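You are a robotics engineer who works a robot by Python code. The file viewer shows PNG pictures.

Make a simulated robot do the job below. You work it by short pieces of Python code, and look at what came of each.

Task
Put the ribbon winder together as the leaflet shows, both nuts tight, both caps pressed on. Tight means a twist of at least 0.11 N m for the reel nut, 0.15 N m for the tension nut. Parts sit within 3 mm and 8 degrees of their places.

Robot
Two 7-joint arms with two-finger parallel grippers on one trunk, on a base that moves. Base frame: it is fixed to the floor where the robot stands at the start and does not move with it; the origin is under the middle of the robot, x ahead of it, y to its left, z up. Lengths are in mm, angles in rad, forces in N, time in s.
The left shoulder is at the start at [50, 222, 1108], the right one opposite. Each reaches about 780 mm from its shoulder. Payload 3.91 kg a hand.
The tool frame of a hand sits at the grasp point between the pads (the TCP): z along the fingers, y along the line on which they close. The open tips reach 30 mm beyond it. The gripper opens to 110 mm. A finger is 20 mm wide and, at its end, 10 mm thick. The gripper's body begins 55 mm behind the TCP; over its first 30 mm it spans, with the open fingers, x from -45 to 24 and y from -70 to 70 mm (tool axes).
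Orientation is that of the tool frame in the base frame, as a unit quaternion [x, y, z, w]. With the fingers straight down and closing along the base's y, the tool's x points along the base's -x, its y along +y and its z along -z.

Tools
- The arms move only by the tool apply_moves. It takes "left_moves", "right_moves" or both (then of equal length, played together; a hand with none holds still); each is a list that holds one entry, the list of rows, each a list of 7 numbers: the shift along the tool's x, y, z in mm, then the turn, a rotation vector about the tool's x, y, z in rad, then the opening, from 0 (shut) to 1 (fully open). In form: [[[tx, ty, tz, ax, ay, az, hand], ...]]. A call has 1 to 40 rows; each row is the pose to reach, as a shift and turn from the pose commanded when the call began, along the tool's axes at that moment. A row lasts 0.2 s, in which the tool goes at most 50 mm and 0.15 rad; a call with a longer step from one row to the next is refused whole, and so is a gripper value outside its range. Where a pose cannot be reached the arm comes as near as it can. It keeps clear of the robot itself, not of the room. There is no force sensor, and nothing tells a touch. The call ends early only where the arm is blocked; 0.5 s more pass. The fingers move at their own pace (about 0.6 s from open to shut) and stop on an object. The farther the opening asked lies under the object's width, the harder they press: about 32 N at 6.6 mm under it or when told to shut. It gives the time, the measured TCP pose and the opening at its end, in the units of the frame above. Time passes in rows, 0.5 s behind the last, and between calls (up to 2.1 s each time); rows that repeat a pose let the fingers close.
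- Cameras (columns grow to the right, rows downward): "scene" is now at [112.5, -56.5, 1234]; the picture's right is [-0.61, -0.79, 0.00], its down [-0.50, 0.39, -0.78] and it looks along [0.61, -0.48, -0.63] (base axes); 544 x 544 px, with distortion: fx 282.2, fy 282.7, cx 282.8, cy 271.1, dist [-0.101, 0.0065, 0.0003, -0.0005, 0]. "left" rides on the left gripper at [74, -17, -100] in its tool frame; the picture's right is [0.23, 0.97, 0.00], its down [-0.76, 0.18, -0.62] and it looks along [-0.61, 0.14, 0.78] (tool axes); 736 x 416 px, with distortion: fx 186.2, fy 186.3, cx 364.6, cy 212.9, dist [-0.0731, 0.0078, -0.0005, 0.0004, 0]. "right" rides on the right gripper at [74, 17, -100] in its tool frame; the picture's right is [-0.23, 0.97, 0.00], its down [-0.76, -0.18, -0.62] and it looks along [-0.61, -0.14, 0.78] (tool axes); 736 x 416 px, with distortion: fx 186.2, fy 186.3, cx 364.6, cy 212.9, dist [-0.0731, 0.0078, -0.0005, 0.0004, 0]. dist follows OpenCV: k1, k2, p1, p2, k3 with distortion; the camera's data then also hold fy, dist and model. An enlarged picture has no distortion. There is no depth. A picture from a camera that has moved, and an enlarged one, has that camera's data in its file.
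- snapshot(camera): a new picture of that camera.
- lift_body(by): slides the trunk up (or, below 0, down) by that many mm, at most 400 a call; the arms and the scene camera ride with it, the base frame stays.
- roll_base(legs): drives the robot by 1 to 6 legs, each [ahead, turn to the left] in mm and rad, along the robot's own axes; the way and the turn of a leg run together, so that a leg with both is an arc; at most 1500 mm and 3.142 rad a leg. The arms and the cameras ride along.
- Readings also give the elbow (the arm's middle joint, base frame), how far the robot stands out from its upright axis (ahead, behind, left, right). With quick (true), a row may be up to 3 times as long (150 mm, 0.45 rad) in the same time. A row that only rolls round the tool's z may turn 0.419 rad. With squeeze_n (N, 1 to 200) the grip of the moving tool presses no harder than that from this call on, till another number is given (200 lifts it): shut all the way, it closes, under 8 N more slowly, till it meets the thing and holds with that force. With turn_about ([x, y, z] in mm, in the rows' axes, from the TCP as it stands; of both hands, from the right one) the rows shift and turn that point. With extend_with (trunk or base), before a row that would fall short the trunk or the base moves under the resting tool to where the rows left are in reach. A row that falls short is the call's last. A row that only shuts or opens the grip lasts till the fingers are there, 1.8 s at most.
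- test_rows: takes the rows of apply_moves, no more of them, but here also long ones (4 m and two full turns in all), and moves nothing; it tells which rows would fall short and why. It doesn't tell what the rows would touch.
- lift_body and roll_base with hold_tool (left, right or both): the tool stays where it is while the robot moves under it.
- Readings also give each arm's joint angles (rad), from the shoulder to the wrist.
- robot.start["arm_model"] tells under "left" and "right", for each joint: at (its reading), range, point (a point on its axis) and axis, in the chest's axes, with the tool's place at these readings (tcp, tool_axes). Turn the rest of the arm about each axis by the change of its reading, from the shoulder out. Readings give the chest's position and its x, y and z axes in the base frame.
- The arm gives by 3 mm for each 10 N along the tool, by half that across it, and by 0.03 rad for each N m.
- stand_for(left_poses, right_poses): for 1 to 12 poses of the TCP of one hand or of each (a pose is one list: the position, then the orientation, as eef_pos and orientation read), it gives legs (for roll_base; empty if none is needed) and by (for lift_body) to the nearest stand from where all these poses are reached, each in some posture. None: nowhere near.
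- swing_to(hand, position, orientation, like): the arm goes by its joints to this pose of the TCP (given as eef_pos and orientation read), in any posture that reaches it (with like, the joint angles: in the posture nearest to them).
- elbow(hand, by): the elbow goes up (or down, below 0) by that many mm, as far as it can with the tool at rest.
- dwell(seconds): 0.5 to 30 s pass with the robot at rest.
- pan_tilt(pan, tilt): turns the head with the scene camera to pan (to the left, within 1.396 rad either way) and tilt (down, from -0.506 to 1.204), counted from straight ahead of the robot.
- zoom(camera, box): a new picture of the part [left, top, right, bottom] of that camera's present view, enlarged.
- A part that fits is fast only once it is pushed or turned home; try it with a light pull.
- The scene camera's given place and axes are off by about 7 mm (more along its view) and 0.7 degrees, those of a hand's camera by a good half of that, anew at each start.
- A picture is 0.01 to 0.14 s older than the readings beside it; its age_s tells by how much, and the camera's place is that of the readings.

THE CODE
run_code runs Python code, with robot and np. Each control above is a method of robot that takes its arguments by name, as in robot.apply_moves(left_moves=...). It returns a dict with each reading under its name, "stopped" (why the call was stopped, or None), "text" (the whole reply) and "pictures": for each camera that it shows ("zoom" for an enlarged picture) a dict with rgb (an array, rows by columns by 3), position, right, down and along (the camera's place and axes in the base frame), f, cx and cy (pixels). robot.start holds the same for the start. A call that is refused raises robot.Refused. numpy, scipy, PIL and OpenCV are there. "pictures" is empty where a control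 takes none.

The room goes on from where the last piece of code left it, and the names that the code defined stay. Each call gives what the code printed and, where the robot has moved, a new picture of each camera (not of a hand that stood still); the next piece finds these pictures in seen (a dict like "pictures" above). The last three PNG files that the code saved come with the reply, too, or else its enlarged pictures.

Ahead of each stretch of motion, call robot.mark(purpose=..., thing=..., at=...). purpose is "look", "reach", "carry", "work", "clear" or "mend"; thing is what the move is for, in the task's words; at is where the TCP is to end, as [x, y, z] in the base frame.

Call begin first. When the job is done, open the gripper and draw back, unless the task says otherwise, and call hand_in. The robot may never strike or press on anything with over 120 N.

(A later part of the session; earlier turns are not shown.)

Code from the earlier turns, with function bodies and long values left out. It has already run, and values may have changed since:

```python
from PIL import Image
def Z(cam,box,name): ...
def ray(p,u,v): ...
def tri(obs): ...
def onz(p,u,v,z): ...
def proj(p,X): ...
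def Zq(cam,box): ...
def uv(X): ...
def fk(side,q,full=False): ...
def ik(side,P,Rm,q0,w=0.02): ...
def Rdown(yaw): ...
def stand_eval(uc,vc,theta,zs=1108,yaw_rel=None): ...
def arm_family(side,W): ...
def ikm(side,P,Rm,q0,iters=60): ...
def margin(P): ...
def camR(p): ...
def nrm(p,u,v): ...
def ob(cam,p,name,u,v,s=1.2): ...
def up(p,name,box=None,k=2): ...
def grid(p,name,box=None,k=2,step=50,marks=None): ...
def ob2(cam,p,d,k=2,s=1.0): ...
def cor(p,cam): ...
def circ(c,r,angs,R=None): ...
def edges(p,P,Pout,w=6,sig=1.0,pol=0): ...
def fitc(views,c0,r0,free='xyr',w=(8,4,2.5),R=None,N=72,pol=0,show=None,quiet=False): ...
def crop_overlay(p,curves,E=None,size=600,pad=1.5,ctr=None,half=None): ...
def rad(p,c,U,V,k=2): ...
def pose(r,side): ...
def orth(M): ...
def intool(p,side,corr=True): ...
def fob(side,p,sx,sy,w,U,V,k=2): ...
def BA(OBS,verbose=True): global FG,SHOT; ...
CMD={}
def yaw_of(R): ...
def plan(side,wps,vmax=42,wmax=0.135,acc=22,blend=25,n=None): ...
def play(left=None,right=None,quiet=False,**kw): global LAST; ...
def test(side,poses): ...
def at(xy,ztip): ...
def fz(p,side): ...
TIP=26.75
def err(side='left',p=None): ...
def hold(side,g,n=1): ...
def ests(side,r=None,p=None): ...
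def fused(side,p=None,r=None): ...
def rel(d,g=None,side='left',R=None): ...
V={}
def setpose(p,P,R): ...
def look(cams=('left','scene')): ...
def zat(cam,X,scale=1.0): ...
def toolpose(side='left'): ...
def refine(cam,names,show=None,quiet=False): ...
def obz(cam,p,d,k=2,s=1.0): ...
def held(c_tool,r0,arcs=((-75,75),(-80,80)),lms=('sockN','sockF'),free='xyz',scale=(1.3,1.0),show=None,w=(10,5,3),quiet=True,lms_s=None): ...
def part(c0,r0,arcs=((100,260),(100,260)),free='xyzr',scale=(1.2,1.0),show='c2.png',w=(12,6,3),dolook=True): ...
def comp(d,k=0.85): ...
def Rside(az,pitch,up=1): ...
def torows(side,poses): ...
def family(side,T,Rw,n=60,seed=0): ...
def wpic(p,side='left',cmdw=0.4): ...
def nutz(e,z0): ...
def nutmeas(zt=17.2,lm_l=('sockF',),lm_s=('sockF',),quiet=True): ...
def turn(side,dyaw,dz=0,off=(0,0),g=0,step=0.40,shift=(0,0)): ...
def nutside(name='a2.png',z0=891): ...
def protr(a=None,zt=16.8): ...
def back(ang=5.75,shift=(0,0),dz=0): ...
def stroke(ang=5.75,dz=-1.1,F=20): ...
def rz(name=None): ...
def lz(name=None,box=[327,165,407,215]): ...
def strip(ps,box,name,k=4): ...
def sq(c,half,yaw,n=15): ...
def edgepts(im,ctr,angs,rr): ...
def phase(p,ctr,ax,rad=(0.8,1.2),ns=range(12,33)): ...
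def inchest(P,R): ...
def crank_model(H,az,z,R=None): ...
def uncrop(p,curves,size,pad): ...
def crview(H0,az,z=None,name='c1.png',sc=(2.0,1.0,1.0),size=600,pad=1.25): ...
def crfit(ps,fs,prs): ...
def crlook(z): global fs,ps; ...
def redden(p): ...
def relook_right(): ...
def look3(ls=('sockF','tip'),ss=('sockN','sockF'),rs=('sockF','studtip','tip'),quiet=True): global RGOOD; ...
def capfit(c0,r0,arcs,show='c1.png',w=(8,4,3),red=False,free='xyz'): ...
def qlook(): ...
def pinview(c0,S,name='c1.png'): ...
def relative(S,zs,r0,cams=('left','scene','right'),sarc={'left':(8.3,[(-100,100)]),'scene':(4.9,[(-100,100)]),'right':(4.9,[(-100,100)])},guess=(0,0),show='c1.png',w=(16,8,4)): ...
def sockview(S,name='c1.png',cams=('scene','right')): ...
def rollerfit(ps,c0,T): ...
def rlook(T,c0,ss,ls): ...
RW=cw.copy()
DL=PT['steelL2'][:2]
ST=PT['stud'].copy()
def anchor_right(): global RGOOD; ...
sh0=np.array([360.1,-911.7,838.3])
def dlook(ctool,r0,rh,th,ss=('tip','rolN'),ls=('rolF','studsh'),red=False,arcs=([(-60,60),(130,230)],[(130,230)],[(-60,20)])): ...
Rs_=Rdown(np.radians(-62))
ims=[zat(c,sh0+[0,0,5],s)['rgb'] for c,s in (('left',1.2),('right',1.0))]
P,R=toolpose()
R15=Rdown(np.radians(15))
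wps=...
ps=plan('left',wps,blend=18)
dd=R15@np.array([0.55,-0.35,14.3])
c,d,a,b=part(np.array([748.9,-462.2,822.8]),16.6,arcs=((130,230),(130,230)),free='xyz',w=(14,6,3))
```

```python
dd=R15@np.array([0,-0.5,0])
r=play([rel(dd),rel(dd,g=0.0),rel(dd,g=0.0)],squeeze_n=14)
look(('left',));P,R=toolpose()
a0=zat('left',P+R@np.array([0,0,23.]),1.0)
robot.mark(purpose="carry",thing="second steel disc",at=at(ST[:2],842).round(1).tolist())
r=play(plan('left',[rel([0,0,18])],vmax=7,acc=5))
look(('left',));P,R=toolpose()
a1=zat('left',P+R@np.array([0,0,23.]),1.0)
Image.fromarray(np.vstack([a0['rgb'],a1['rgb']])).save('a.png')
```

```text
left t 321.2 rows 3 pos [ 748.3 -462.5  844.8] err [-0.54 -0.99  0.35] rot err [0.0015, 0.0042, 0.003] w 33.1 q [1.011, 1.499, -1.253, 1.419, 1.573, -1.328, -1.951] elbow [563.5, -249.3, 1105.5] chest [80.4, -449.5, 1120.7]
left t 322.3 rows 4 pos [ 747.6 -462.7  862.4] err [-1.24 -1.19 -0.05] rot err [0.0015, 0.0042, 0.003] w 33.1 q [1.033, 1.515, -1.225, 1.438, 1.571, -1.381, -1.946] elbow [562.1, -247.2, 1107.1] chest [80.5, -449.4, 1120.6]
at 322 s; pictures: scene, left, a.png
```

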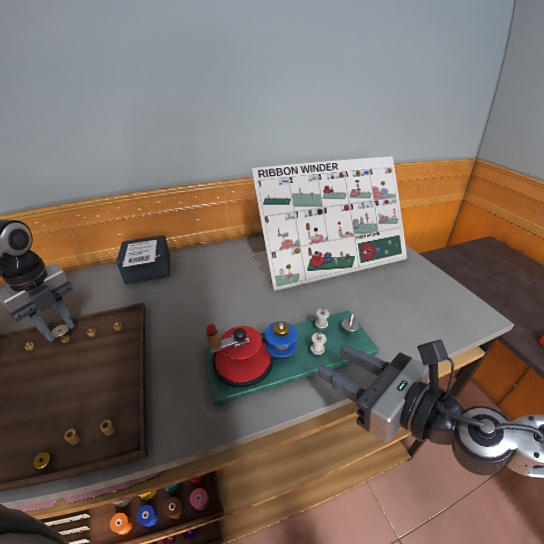

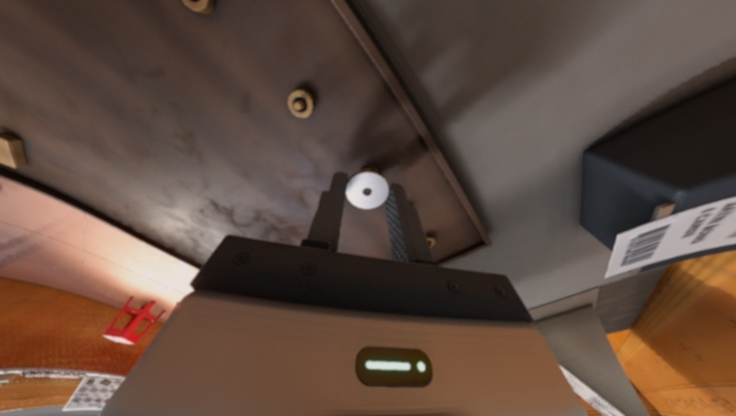

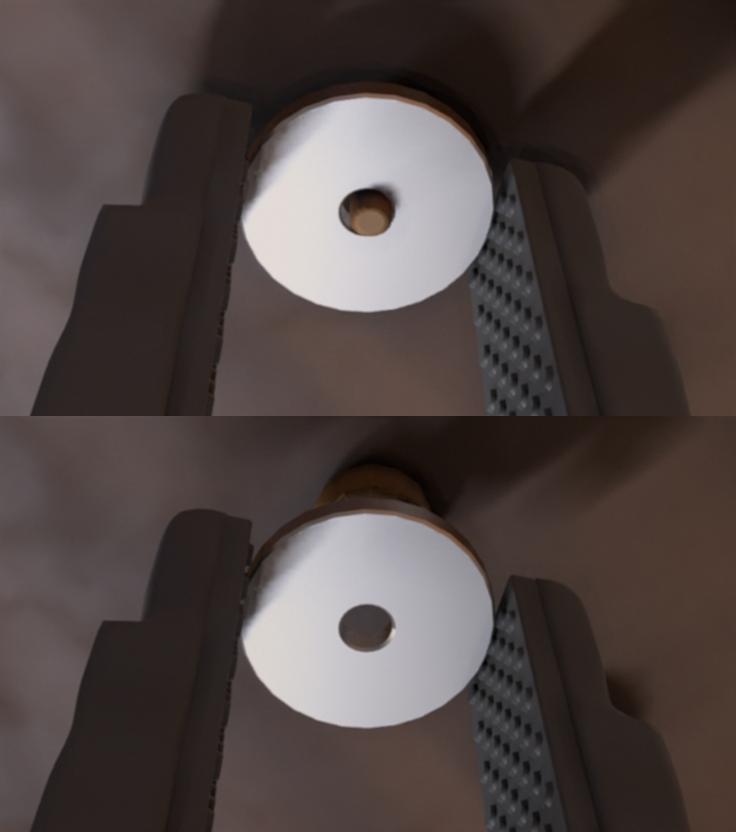

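```python
wps=[(at((720,-505),865),Rdown(np.radians(10)),0.0),(at((570,-735),890),Rdown(np.radians(-22)),0.0),(at((450,-860),893),Rdown(np.radians(-48)),0.0),(at((372,-906),893),Rs_,0.0),(at((359.7,-911.2),874.5),Rs_,0.0)]
ps=plan('left',wps,vmax=34,acc=12,blend=25)
for p in ps: print((p[0]-[0,0,TIP]).round(0),end=' ')
r=play(ps)
c,ch,ps_=dlook((0.1,0,22.3),16.6,3.6,3,ls=('rolF',))
```

```text
[ 746. -466.  839.] [ 738. -478.  847.] [ 724. -499.  860.] [ 707. -525.  867.] [ 689. -552.  870.] [ 672. -579.  873.] [ 654. -606.  876.] [ 636. -633.  879.] [ 619. -660.  882.] [ 601. -688.  885.] [ 583. -715.  888.] [ 564. -740.  890.] [ 542. -764.  891.] [ 520. -788.  891.] [ 497. -811.  892.] [ 475. -834.  892.] [ 451. -857.  893.] [ 425. -875.  893.] [ 397. -891.  893.] [ 373. -905.  891.] [ 363. -910.  879.] [ 360. -911.  874.] left t 327.2 rows 22 pos [ 360.5 -912.4  902.1] err [ 0.8  -1.2   0.85] rot err [-0.0045, 0.0003, 0.0026] w 33.1 q [1.41, 0.003, -1.368, 0.911, 1.319, -1.625, -2.325] elbow [435.7, -633.6, 1081.4] chest [78.4, -448.6, 1124.3]
scene shift [ 0.13  0.01 -0.15] mrad [ 0.   -0.13 -0.06] res [ 0.02  0.02 -0.02 -0.02]
left shift [ 0.68 -1.09 -0.71] mrad [0.32 0.01 0.12] res [ 0.   -0.03]
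right shift [0.08 0.09 0.07] mrad [-0.04 -0.01 -0.17] res [ 0.02 -0.03 -0.02  0.02]
rim-stud [ 0.99 -2.36  9.48] hole-stud [ 0.95 -2.51  9.66] in tool [ 0.42 -0.21 21.68] tool err [ 0.87 -2.44  0.09]
at 327 s; pictures: scene, left, c1.png
```

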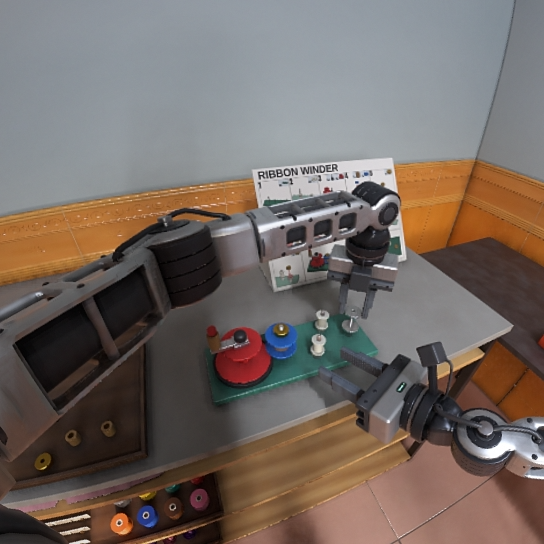

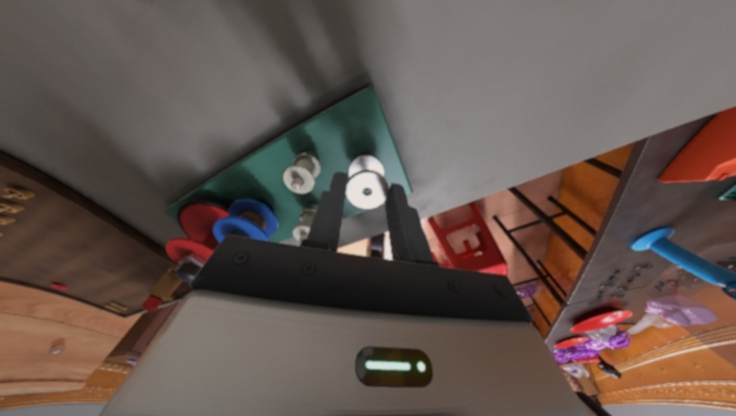

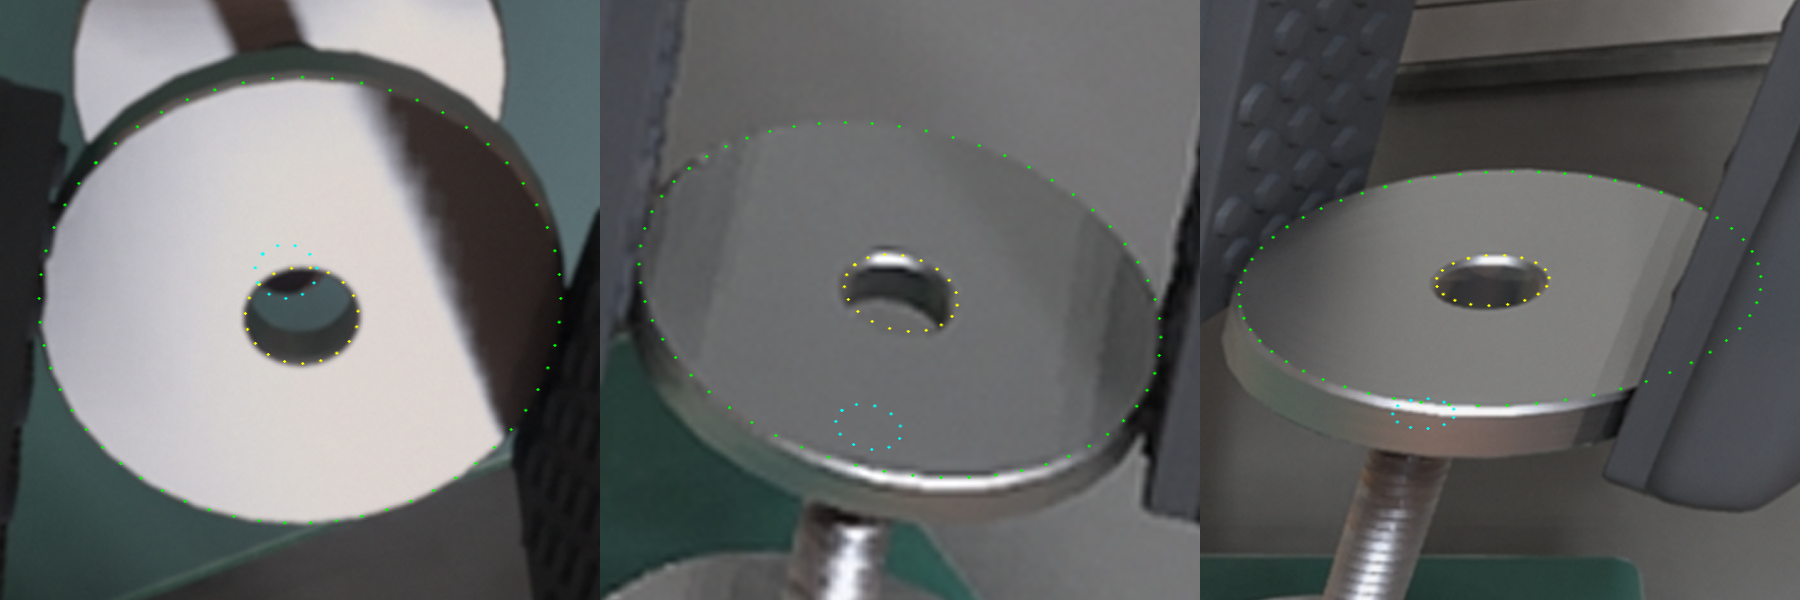

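```python
r=play([rel([-0.5,1.1,-4.6])])
c,ch,ps_=dlook((0.3,0,22),16.6,3.6,3,ls=('rolF',))
```

```text
left t 327.8 rows 1 pos [ 359.7 -912.4  896.6] err [ 0.5  -2.3  -0.05] rot err [-0.0062, 0.0014, 0.0026] w 33.1 q [1.4, 0.01, -1.372, 0.927, 1.314, -1.62, -2.316] elbow [435.5, -635.7, 1077.6] chest [78.5, -448.5, 1124.3]
scene shift [ 0.18 -0.04 -0.19] mrad [ 0.03 -0.15 -0.06] res [ 0.03  0.03 -0.03 -0.03]
left shift [ 0.75 -0.31 -0.25] mrad [ 0.17 -0.09  0.05] res [-0.01 -0.01]
right shift [ 0.06  0.04 -0.09] mrad [-0.06  0.01 -0.09] res [ 0.   -0.02 -0.01  0.02]
rim-stud [ 0.2  -0.51  4.98] hole-stud [ 0.15 -0.62  4.75] in tool [ 0.28 -0.17 21.87] tool err [ 0.69 -1.8   0.37]
at 328 s; pictures: scene, left, c1.png
```

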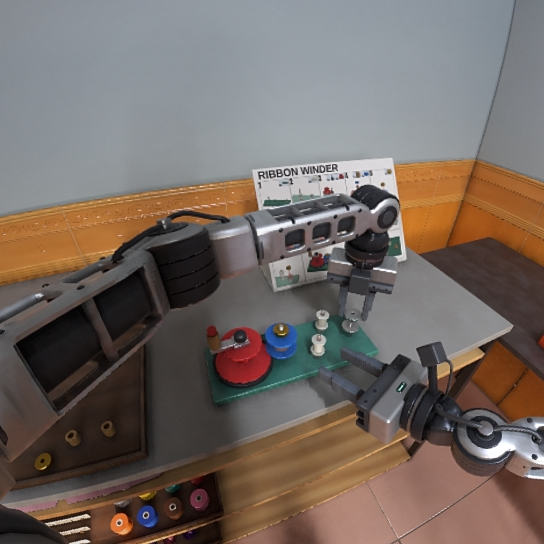

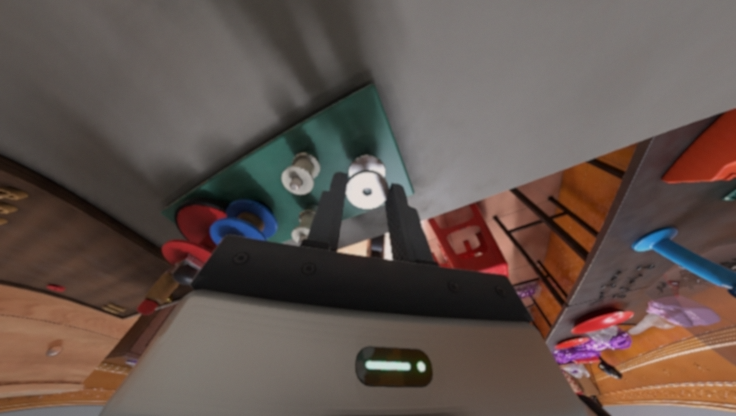

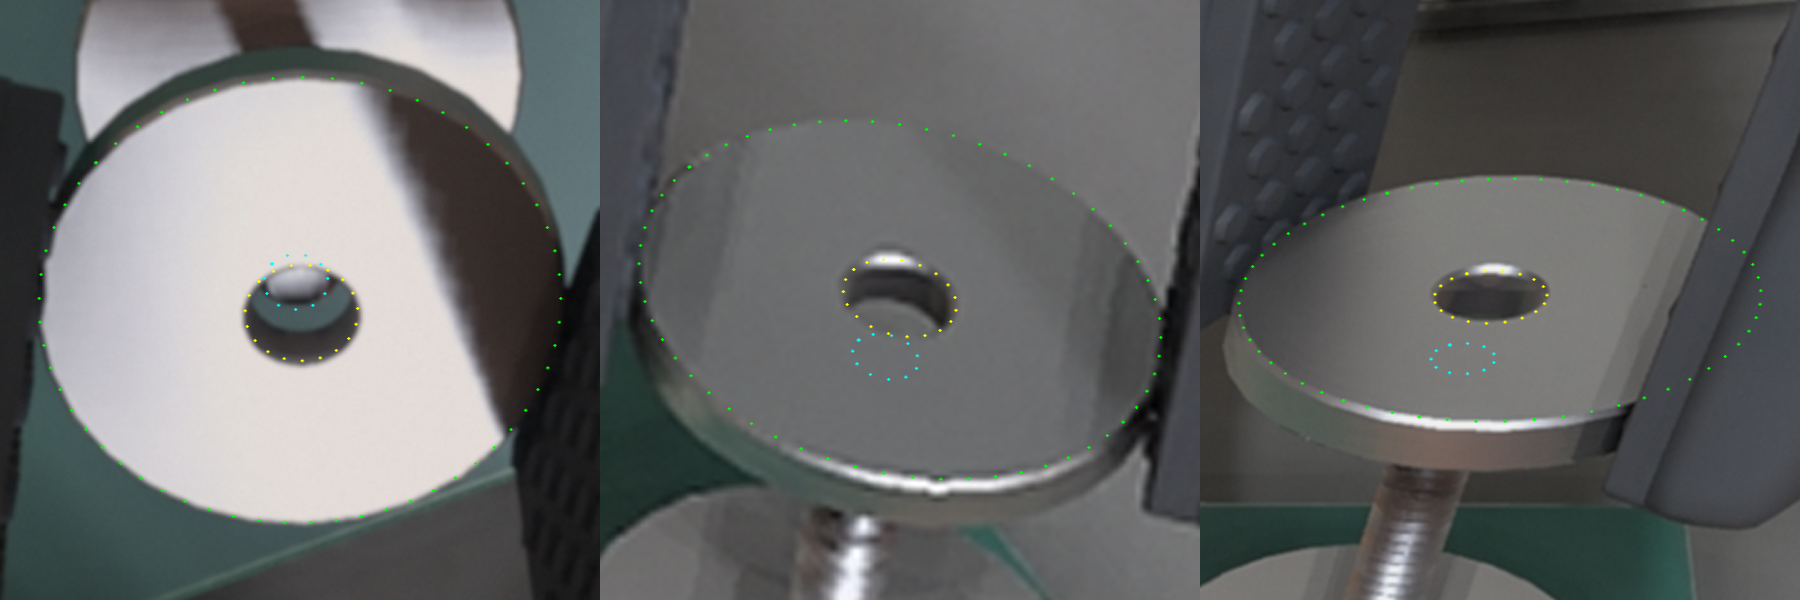

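```python
r=play(plan('left',[rel([0,0.1,-8.0])],vmax=4,acc=6))
c,ch,ps_=dlook((0.3,0,22),16.6,3.6,3,ls=('rolF',))
```

```text
left t 328.8 rows 3 pos [ 359.7 -912.5  889.2] err [ 0.5  -2.5   0.55] rot err [-0.0045, 0.0003, 0.0026] w 33.1 q [1.386, 0.01, -1.375, 0.923, 1.307, -1.607, -2.318] elbow [437.6, -630.8, 1073.7] chest [78.5, -448.5, 1124.3]
scene shift [ 0.15 -0.04 -0.18] mrad [ 0.02 -0.13 -0.06] res [ 0.03  0.03 -0.03 -0.03]
left shift [ 0.9  -0.42 -0.35] mrad [ 0.2  -0.09  0.06] res [-0.01 -0.02]
right shift [ 0.03  0.09 -0.01] mrad [-0.06 -0.01 -0.14] res [ 0.01 -0.02 -0.01  0.02]
rim-stud [ 0.42 -0.1  -3.27] hole-stud [ 0.37 -0.14 -3.43] in tool [ 0.07 -0.13 22.13] tool err [ 1.05 -1.67  0.38]
at 329 s; pictures: scene, left, c1.png
```

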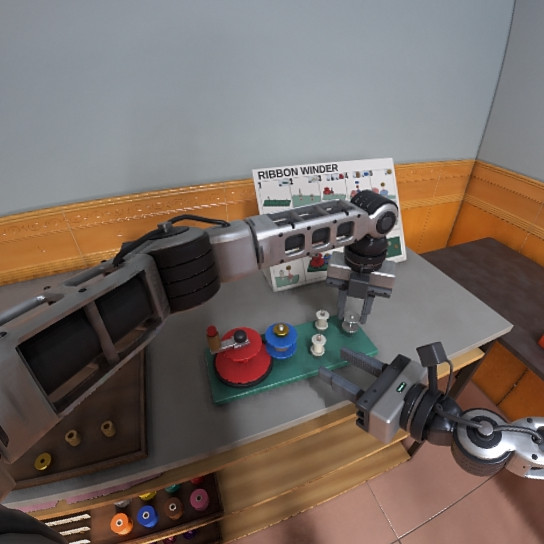

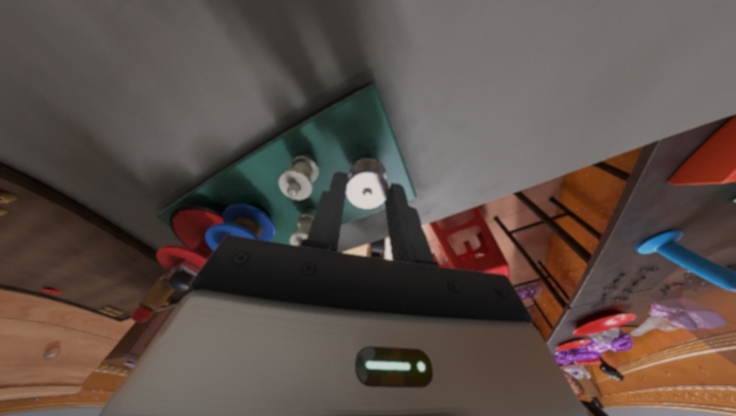

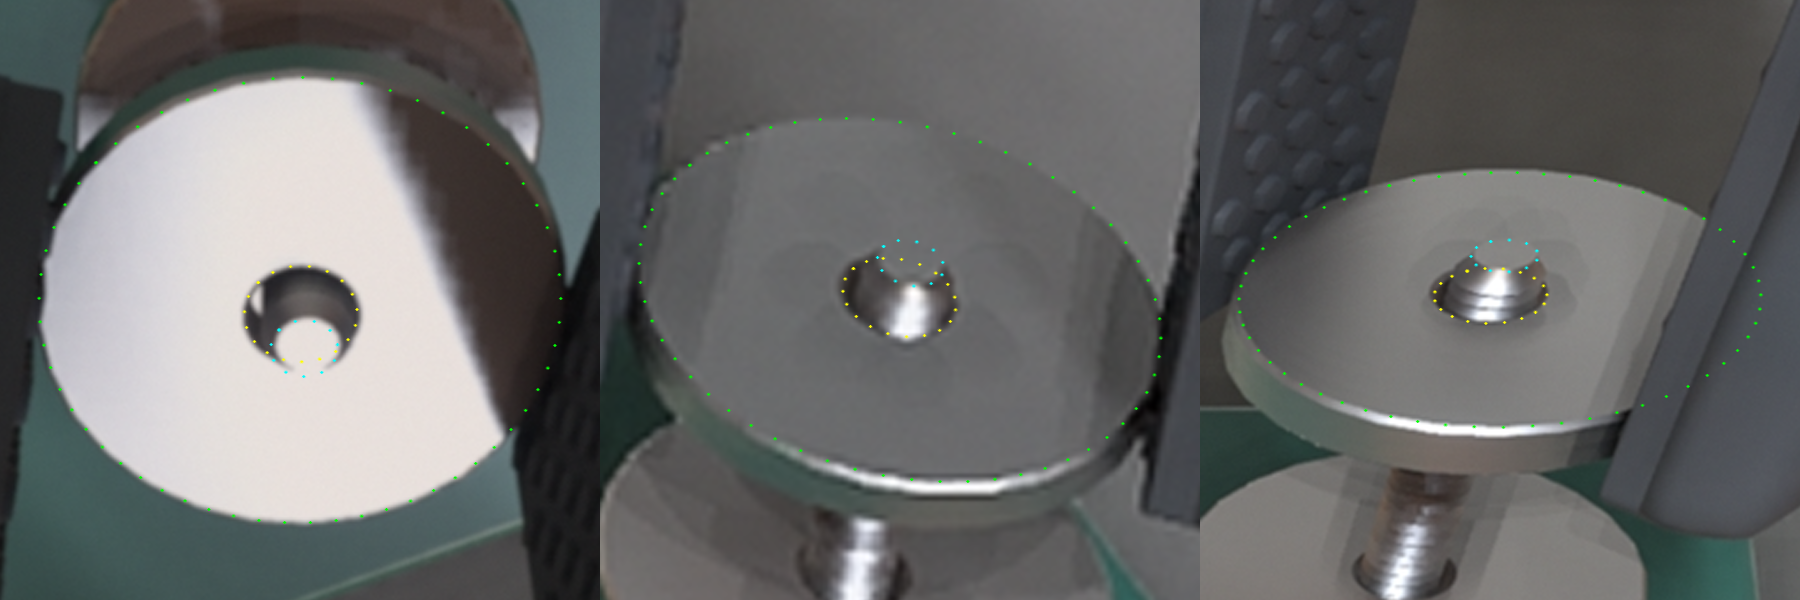

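```python
r=play(plan('left',[rel([0,0,-20.4])],vmax=10,acc=8))
R28=Rdown(np.radians(28));print(RW)
sav=[x.copy() if hasattr(x,'copy') else x for x in CMD['left']]
wps=[(at(CMD['left'][0][:2],897),Rs_,0.36),(at((440,-870),900),Rdown(np.radians(-50)),0.36),(at((575,-725),895),Rdown(np.radians(-22)),0.36),(at(RW[:2],860),R28,0.36),(at(RW[:2],826),R28,0.36)]
ps=plan('left',wps,blend=18)
print(test('left',ps))
look(('left','scene'));relook_right();refine('scene',('tip','rolN'));refine('right',('rolN','tip'))
ims=[zat(c,sh0+[0,0,5],s)['rgb'] for c,s in (('left',1.2),('right',1.0))]
Image.fromarray(np.vstack(ims)).save('a.png')
```

```text
left t 329.8 rows 4 pos [ 359.  -910.8  869.8] err [-0.2  -0.8   1.55] rot err [-0.0062, 0.0014, -0.0001] w 33.1 q [1.351, 0.005, -1.386, 0.904, 1.286, -1.571, -2.33] elbow [434.3, -632.6, 1063.7] chest [78.3, -448.4, 1124.3]
[ 740.81 -168.53  816.87]
25 every row is in reach
{'stopped': None, 'text': 'every row is in reach', 'every row is in reach': '', 'pictures': {}}
scene shift [ 0.18 -0.03 -0.2 ] mrad [ 0.01 -0.15 -0.  ] res [ 0.03  0.02 -0.04 -0.02]
right shift [0.02 0.1  0.05] mrad [-0.04 -0.02 -0.15] res [ 0.01 -0.02 -0.02  0.02]
at 330 s; pictures: scene, left, a.png
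```

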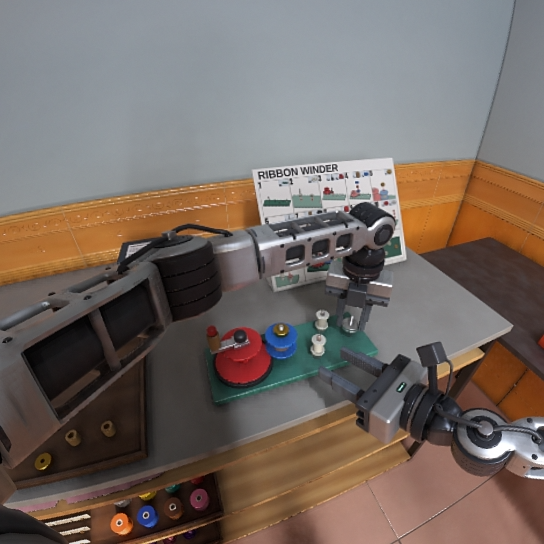

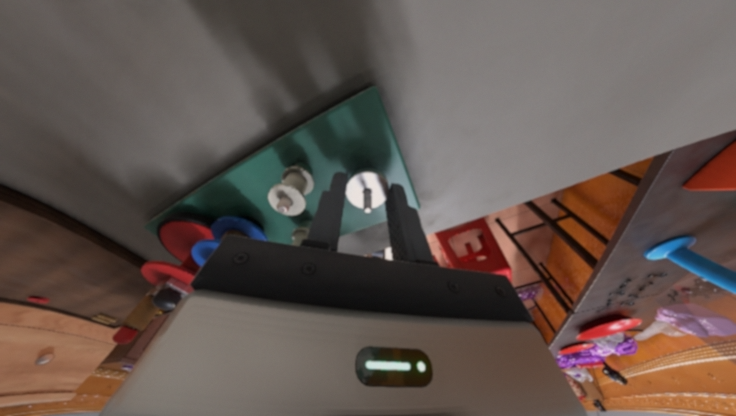

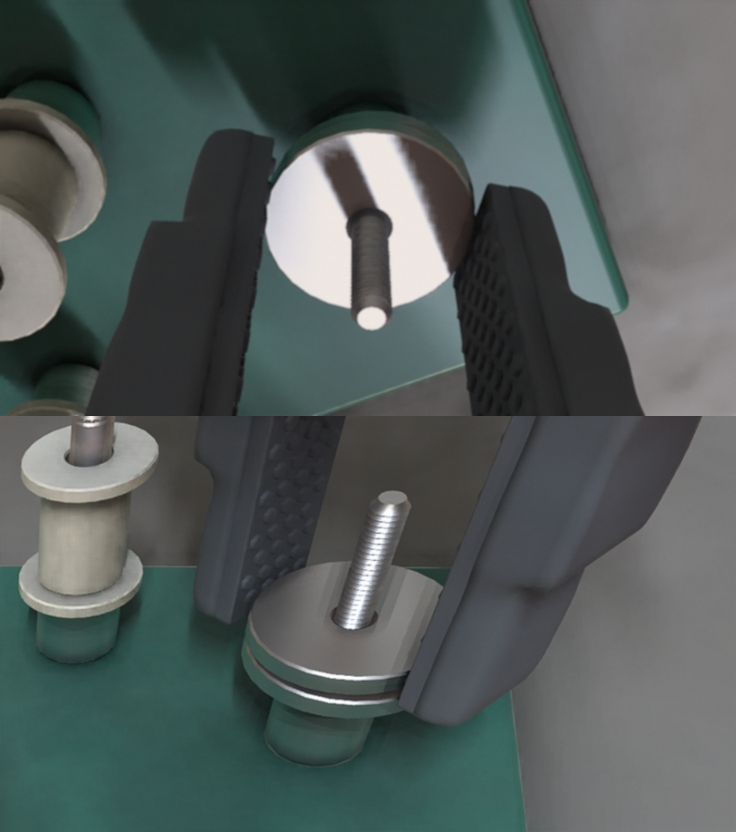

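```python
robot.mark(purpose="clear",thing="second steel disc",at=at(ST[:2],890).round(1).tolist())
r=play([rel([0,0,0],g=0.36)],quiet=True)
robot.mark(purpose="reach",thing="red washer",at=at(RW[:2],812).round(1).tolist())
ps=plan('left',wps,blend=18)
r=play(ps)
look(('left','scene'))
a=zat('left',RW,1.2);up(a,'a.png',k=1)
c,rr=fitc([(redden(a),[(110,250)])],RW,13.7,'xy',w=(14,6,3),show='c2.png')
P,R=toolpose();print(R.T@(c-P))
v=V['scene'];p=robot.zoom(camera='scene',box=[255,160,405,295])['pictures']['zoom'];up(p,'b.png',k=2)
```

```text
left t 336.4 rows 25 pos [ 738.9 -167.7  855.7] err [-1.91  0.83  2.95] rot err [0.0019, 0.0005, -0.0016] w 39.9 q [1.201, 2.021, -1.731, 1.274, 1.89, -1.157, -2.468] elbow [474.7, -140.2, 1155.1] chest [79.6, -449.3, 1119.5]
fit [ 741.3  -168.45  816.87] r 13.7 medres 0.21 n 29
[ 2.16  1.26 38.66]
at 336 s; pictures: scene, left, a.png, c2.png, b.png
```

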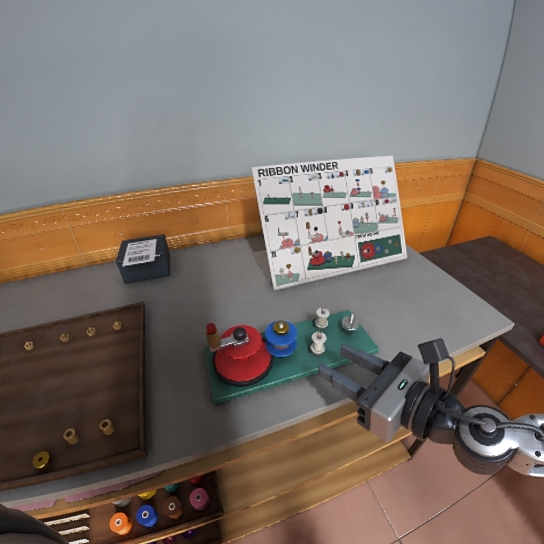

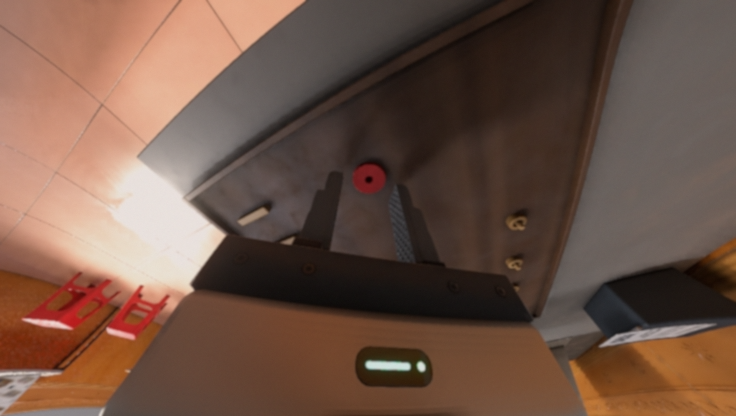

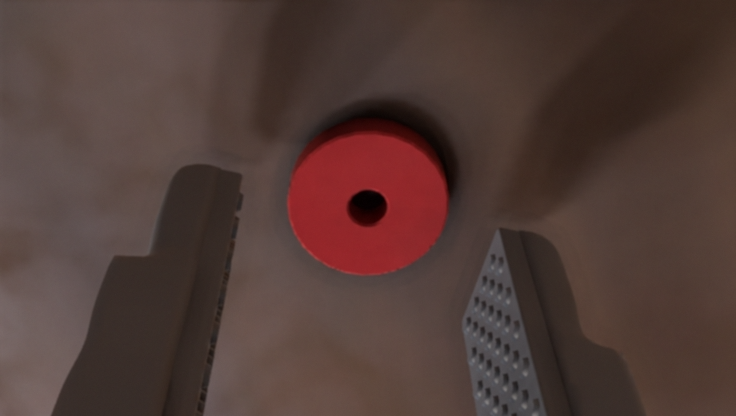

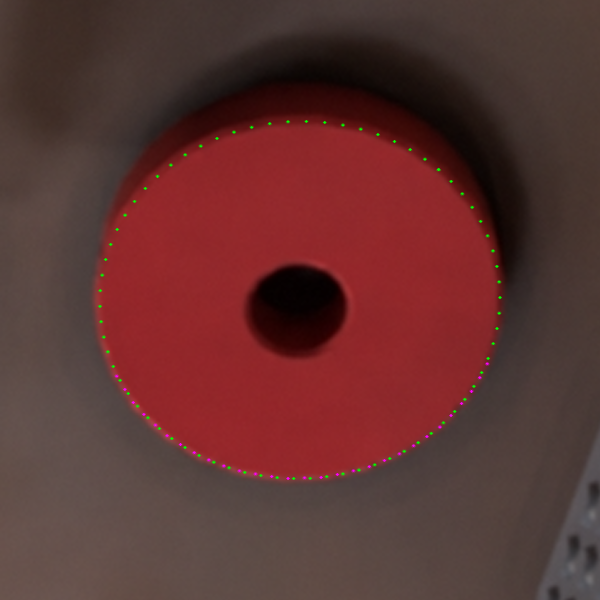

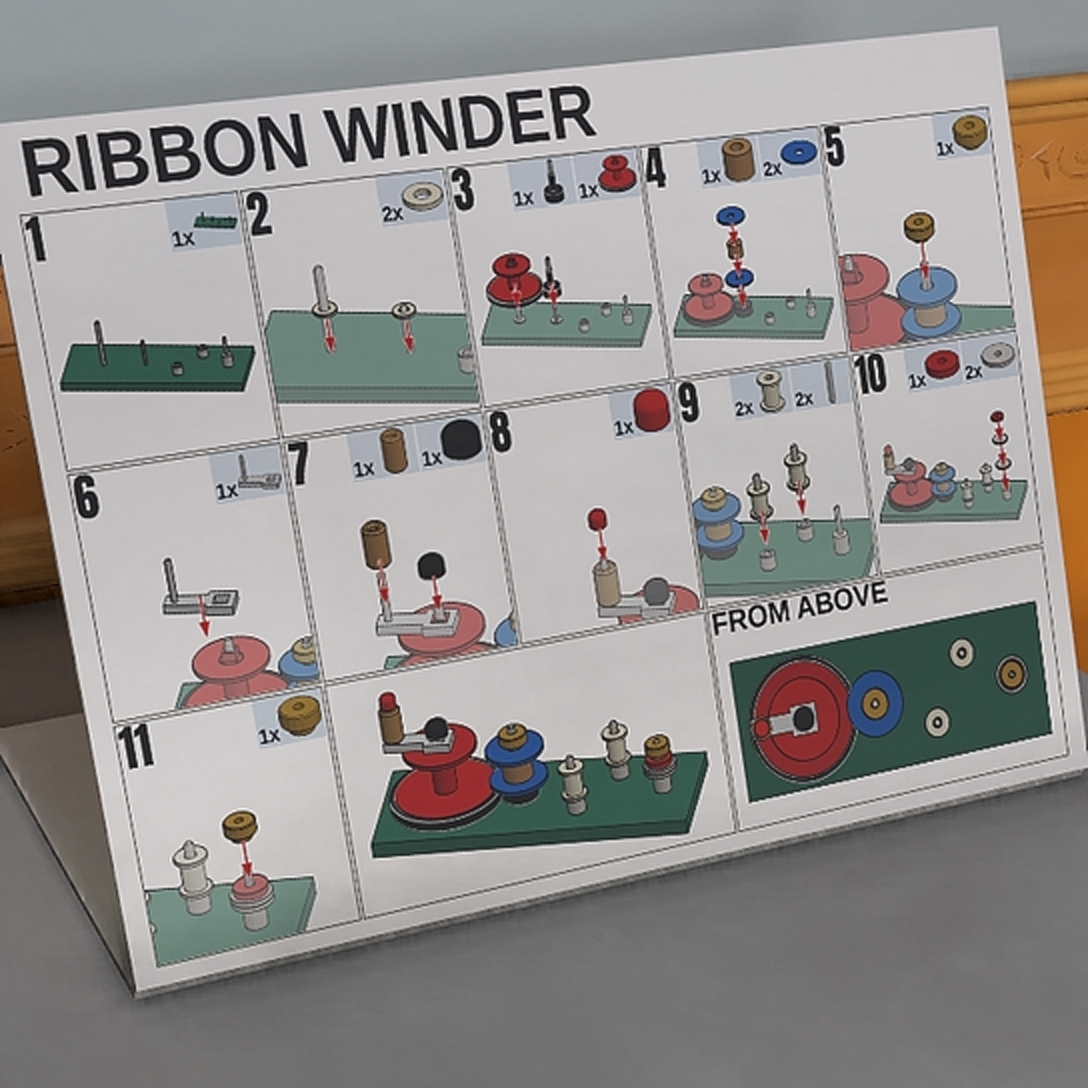

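```python
r=play(plan('left',[(at((741.3,-168.6),812.0),R28,0.36)],vmax=8,acc=8))
look(('left','scene'))
a=zat('left',RW,1.2)
c,rr=fitc([(redden(a),[(110,250)])],np.array([741.3,-168.45,816.9]),13.8,'xy',w=(14,6,3))
P,R=toolpose();print(R.T@(c-P),P-CMD['left'][0])
relook_right();refine('right',('rolN','tip'))
Image.fromarray(np.vstack([a['rgb'],zat('right',sh0+[0,0,12],1.0)['rgb']])).save('a.png')
```

```text
left t 337.5 rows 3 pos [ 740.7 -169.9  841.5] err [-0.6  -1.3   2.75] rot err [0.0019, 0.0005, -0.0041] w 39.9 q [1.213, 1.995, -1.785, 1.253, 1.906, -1.117, -2.475] elbow [479.9, -143.3, 1150.7] chest [79.7, -449.4, 1119.4]
fit [ 740.97 -168.66  816.9 ] r 13.8 medres 0.03 n 29
[ 1.17 -0.29 23.97] [-1.21 -0.91  2.12]
right shift [ 0.05  0.08 -0.01] mrad [-0.05 -0.   -0.13] res [ 0.01 -0.02 -0.01  0.02]
at 337 s; pictures: scene, left, a.png
```

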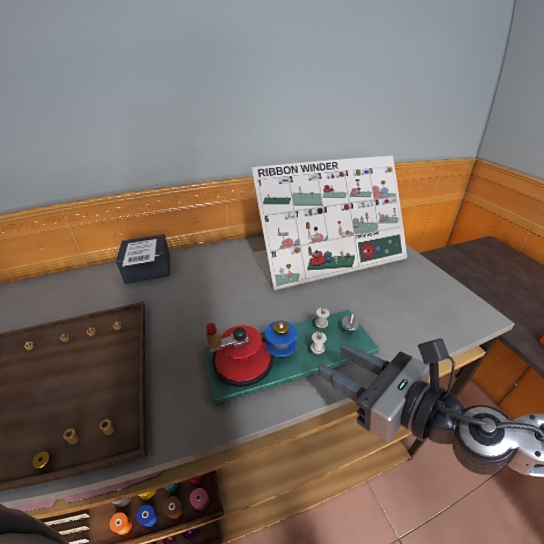

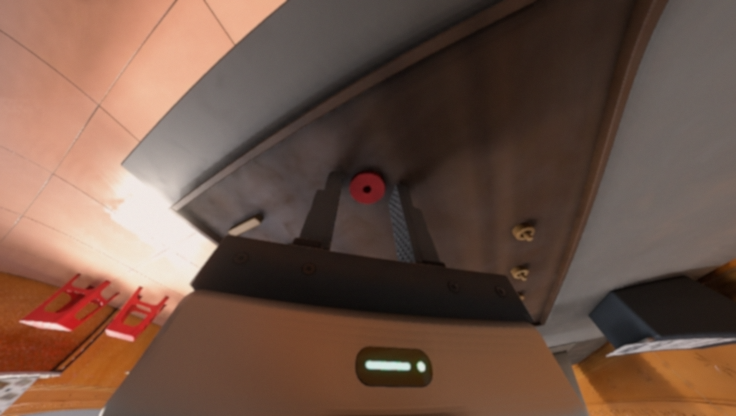

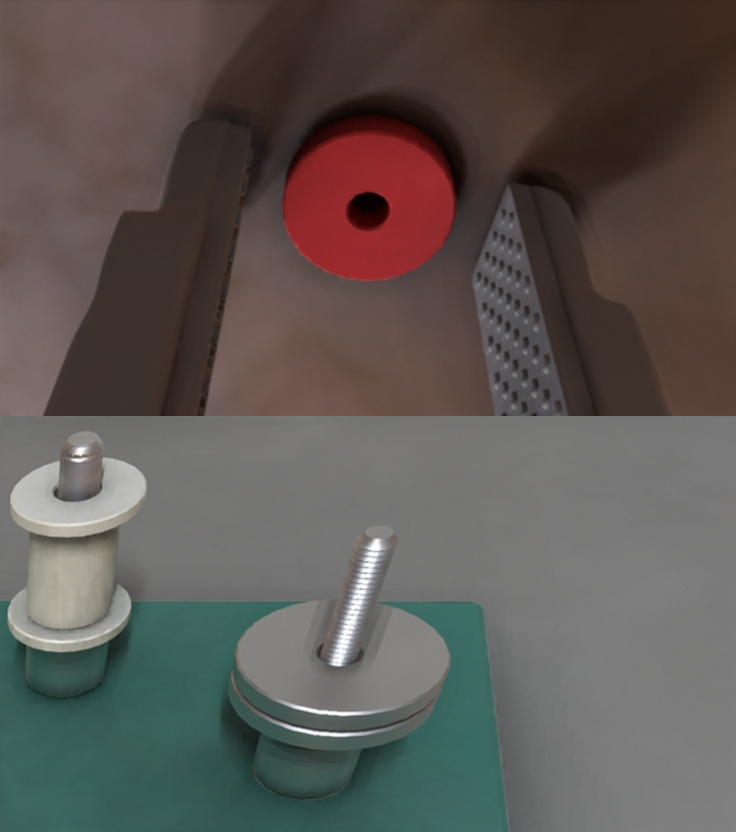

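```python
dd=R28@np.array([0.6,0,2.0])
r=play([rel(dd),rel(dd,g=0.0),rel(dd,g=0.0)],squeeze_n=14)
look(('left',));P,R=toolpose()
a0=zat('left',P+R@np.array([0,0,23.]),1.0)
robot.mark(purpose="carry",thing="red washer",at=at(ST[:2],845).round(1).tolist())
r=play(plan('left',[rel([0,0,20])],vmax=12,acc=8))
look(('left',));P,R=toolpose()
a1=zat('left',P+R@np.array([0,0,23.]),1.0)
Image.fromarray(np.vstack([a0['rgb'],a1['rgb']])).save('a.png')
```

```text
left t 338.8 rows 3 pos [ 740.7 -169.   838.5] err [-1.13 -0.68  1.75] rot err [0.0, 0.0, -0.0041] w 26.7 q [1.218, 1.99, -1.796, 1.246, 1.911, -1.108, -2.482] elbow [477.2, -141.7, 1148.6] chest [79.4, -449.4, 1119.4]
left t 339.9 rows 3 pos [ 739.9 -168.5  858.4] err [-1.93 -0.18  1.65] rot err [0.0, 0.0, -0.0041] w 26.7 q [1.199, 2.019, -1.723, 1.269, 1.89, -1.164, -2.471] elbow [476.1, -140.5, 1152.9] chest [79.7, -449.3, 1119.4]
at 340 s; pictures: scene, left, a.png
```

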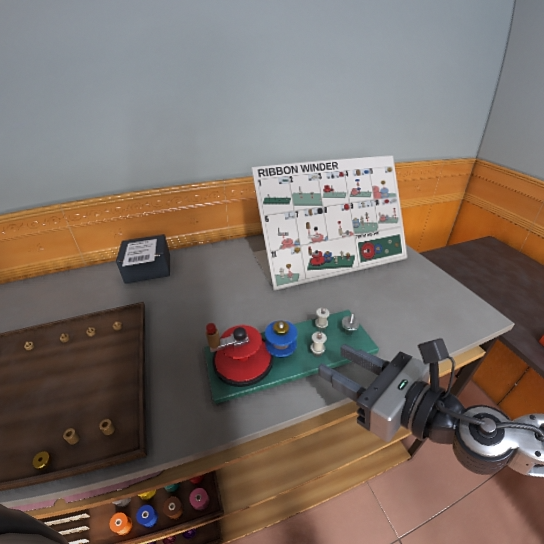

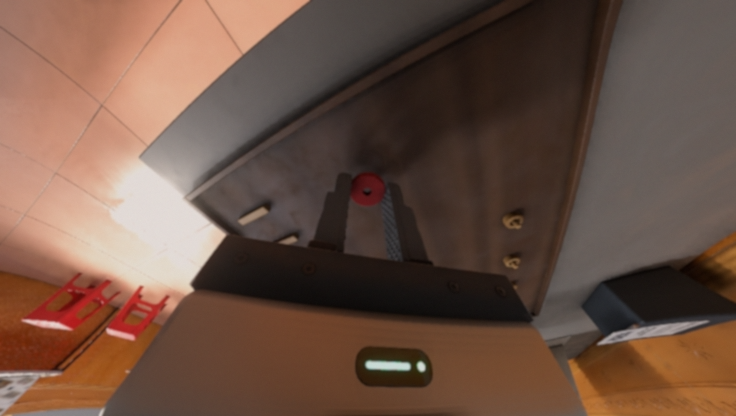

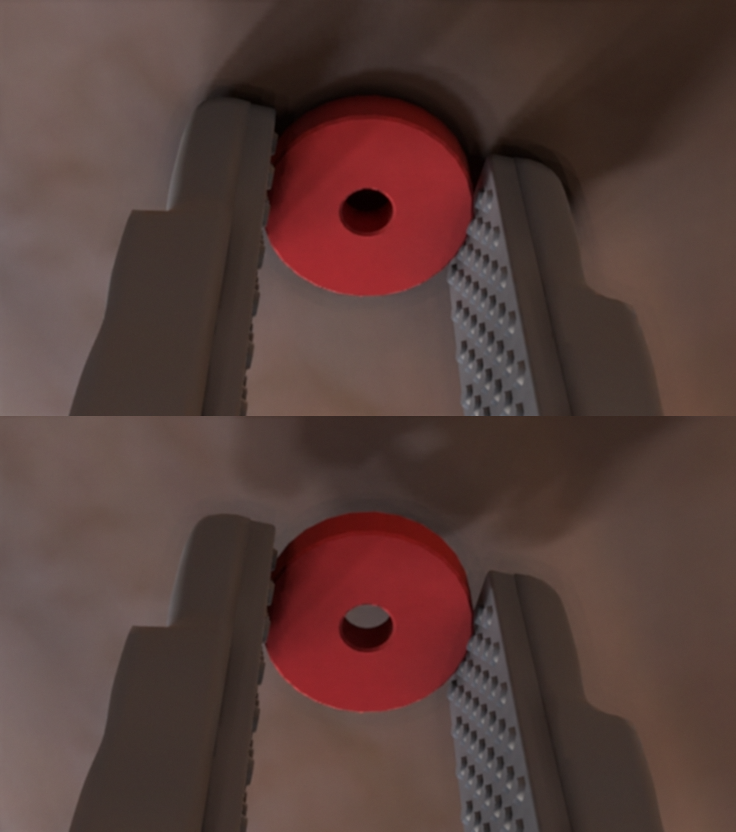

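```python
wps=[(at((725,-220),858),Rdown(np.radians(25)),0.0),(at((570,-735),890),Rdown(np.radians(-22)),0.0),(at((450,-860),893),Rdown(np.radians(-48)),0.0),(at((372,-906),893),Rs_,0.0),(at((359.2,-910.5),875.0),Rs_,0.0)]
ps=plan('left',wps,vmax=36,acc=12,blend=25)
print(len(ps),test('left',ps)['text'])
r=play(ps)
c,ch,ps_=dlook((0.7,0,21.5),13.8,3.5,6,ls=('rolF',),red=True)
```

```text
28 every row is in reach
28 every row is in reach
left t 345.9 rows 28 pos [ 356.2 -911.1  901.5] err [-3.   -0.6  -0.25] rot err [-0.0051, 0.0031, -0.0018] w 26.7 q [1.403, 0.009, -1.363, 0.937, 1.312, -1.628, -2.309] elbow [434.8, -630.9, 1076.8] chest [80.2, -449.8, 1122.8]
scene shift [ 0.1   0.03 -0.05] mrad [ 0.01 -0.09  0.  ] res [ 0.01  0.01 -0.01 -0.01]
left shift [-0.35 -0.55 -0.35] mrad [0.08 0.16 0.06] res [ 0.01 -0.01]
right shift [0.11 0.15 0.05] mrad [-0.04 -0.03 -0.15] res [ 0.01 -0.02 -0.01  0.02]
rim-stud [-3.34 -0.8   8.44] hole-stud [-3.23 -1.01  8.92] in tool [ 0.34 -0.05 22.09] tool err [-2.74 -1.55 -1.05]
at 346 s; pictures: scene, left, c1.png
```

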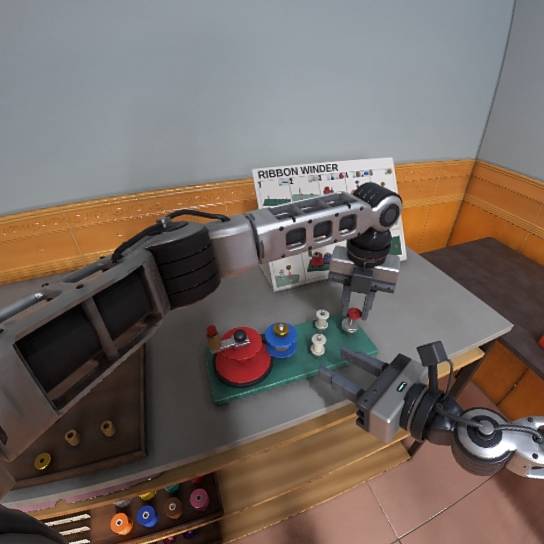

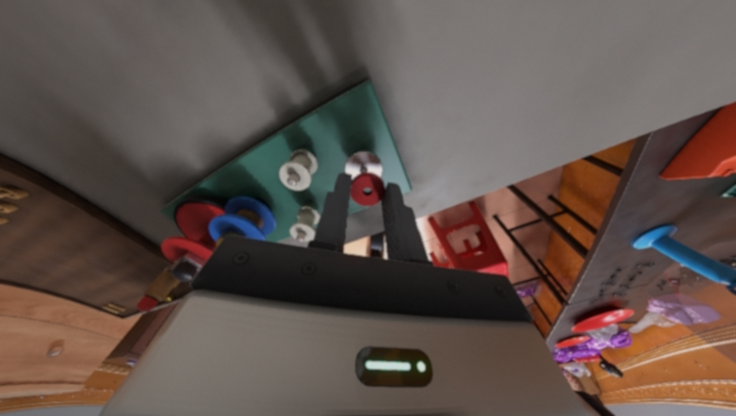

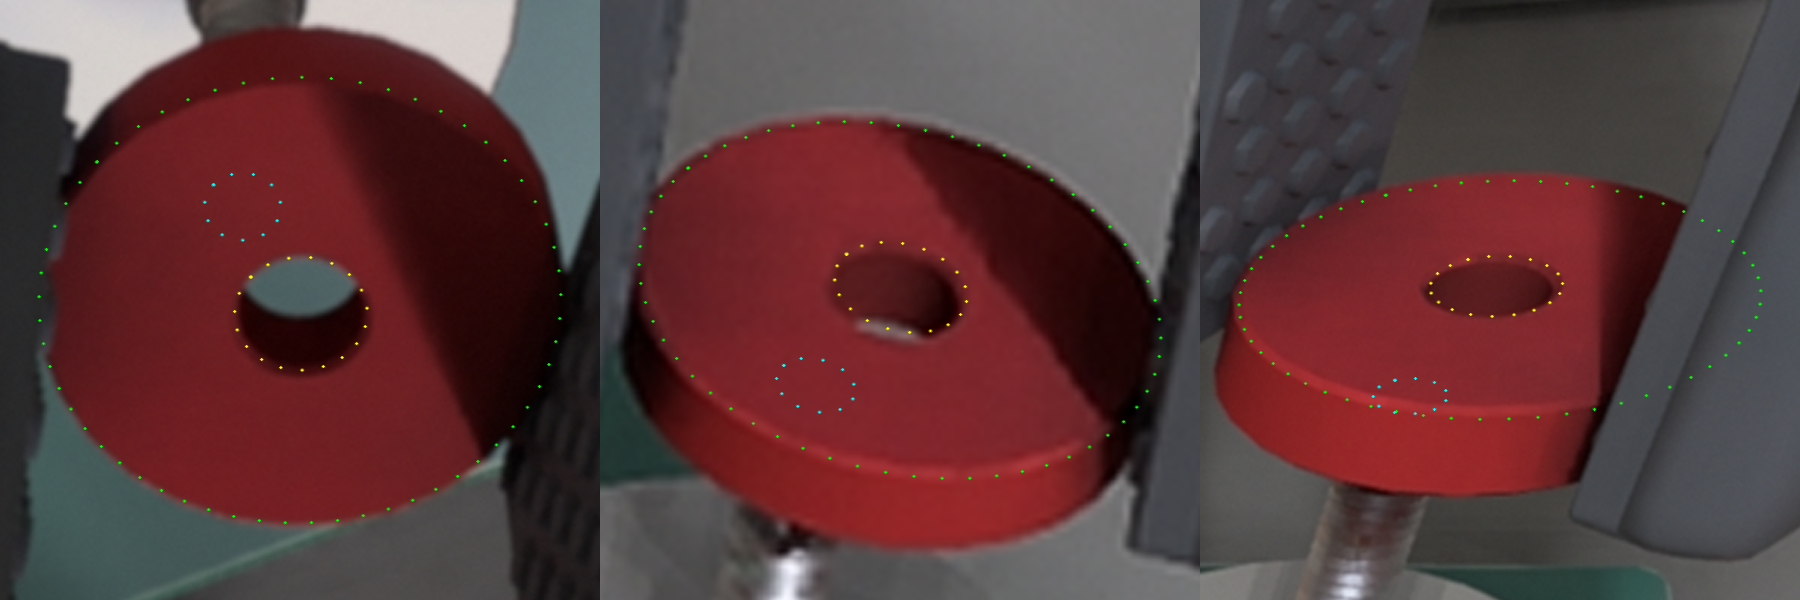

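```python
r=play([rel([1.9,0.3,-0.8])])
c,ch,ps_=dlook((0.4,0,21.7),13.6,3.5,6,ls=('rolF',),red=True)
```

```text
left t 346.6 rows 1 pos [ 358.3 -911.1  902. ] err [-2.8  -0.9   1.05] rot err [-0.0051, 0.0031, -0.0018] w 26.7 q [1.403, 0.014, -1.361, 0.935, 1.312, -1.628, -2.314] elbow [438.8, -634.1, 1077.0] chest [80.2, -449.9, 1122.8]
scene shift [ 0.09  0.09 -0.03] mrad [-0.01 -0.11  0.  ] res [ 0.    0.01 -0.   -0.  ]
left shift [-0.05 -0.8  -0.5 ] mrad [0.17 0.13 0.08] res [ 0.01 -0.01]
right shift [-0.04  0.01 -0.08] mrad [-0.06  0.01 -0.06] res [ 0.01 -0.01 -0.01  0.01]
rim-stud [-0.61 -0.68  8.52] hole-stud [-0.47 -0.95  8.85] in tool [ 0.18 -0.06 22.04] tool err [-1.84 -1.85 -0.23]
at 347 s; pictures: scene, left, c1.png
```

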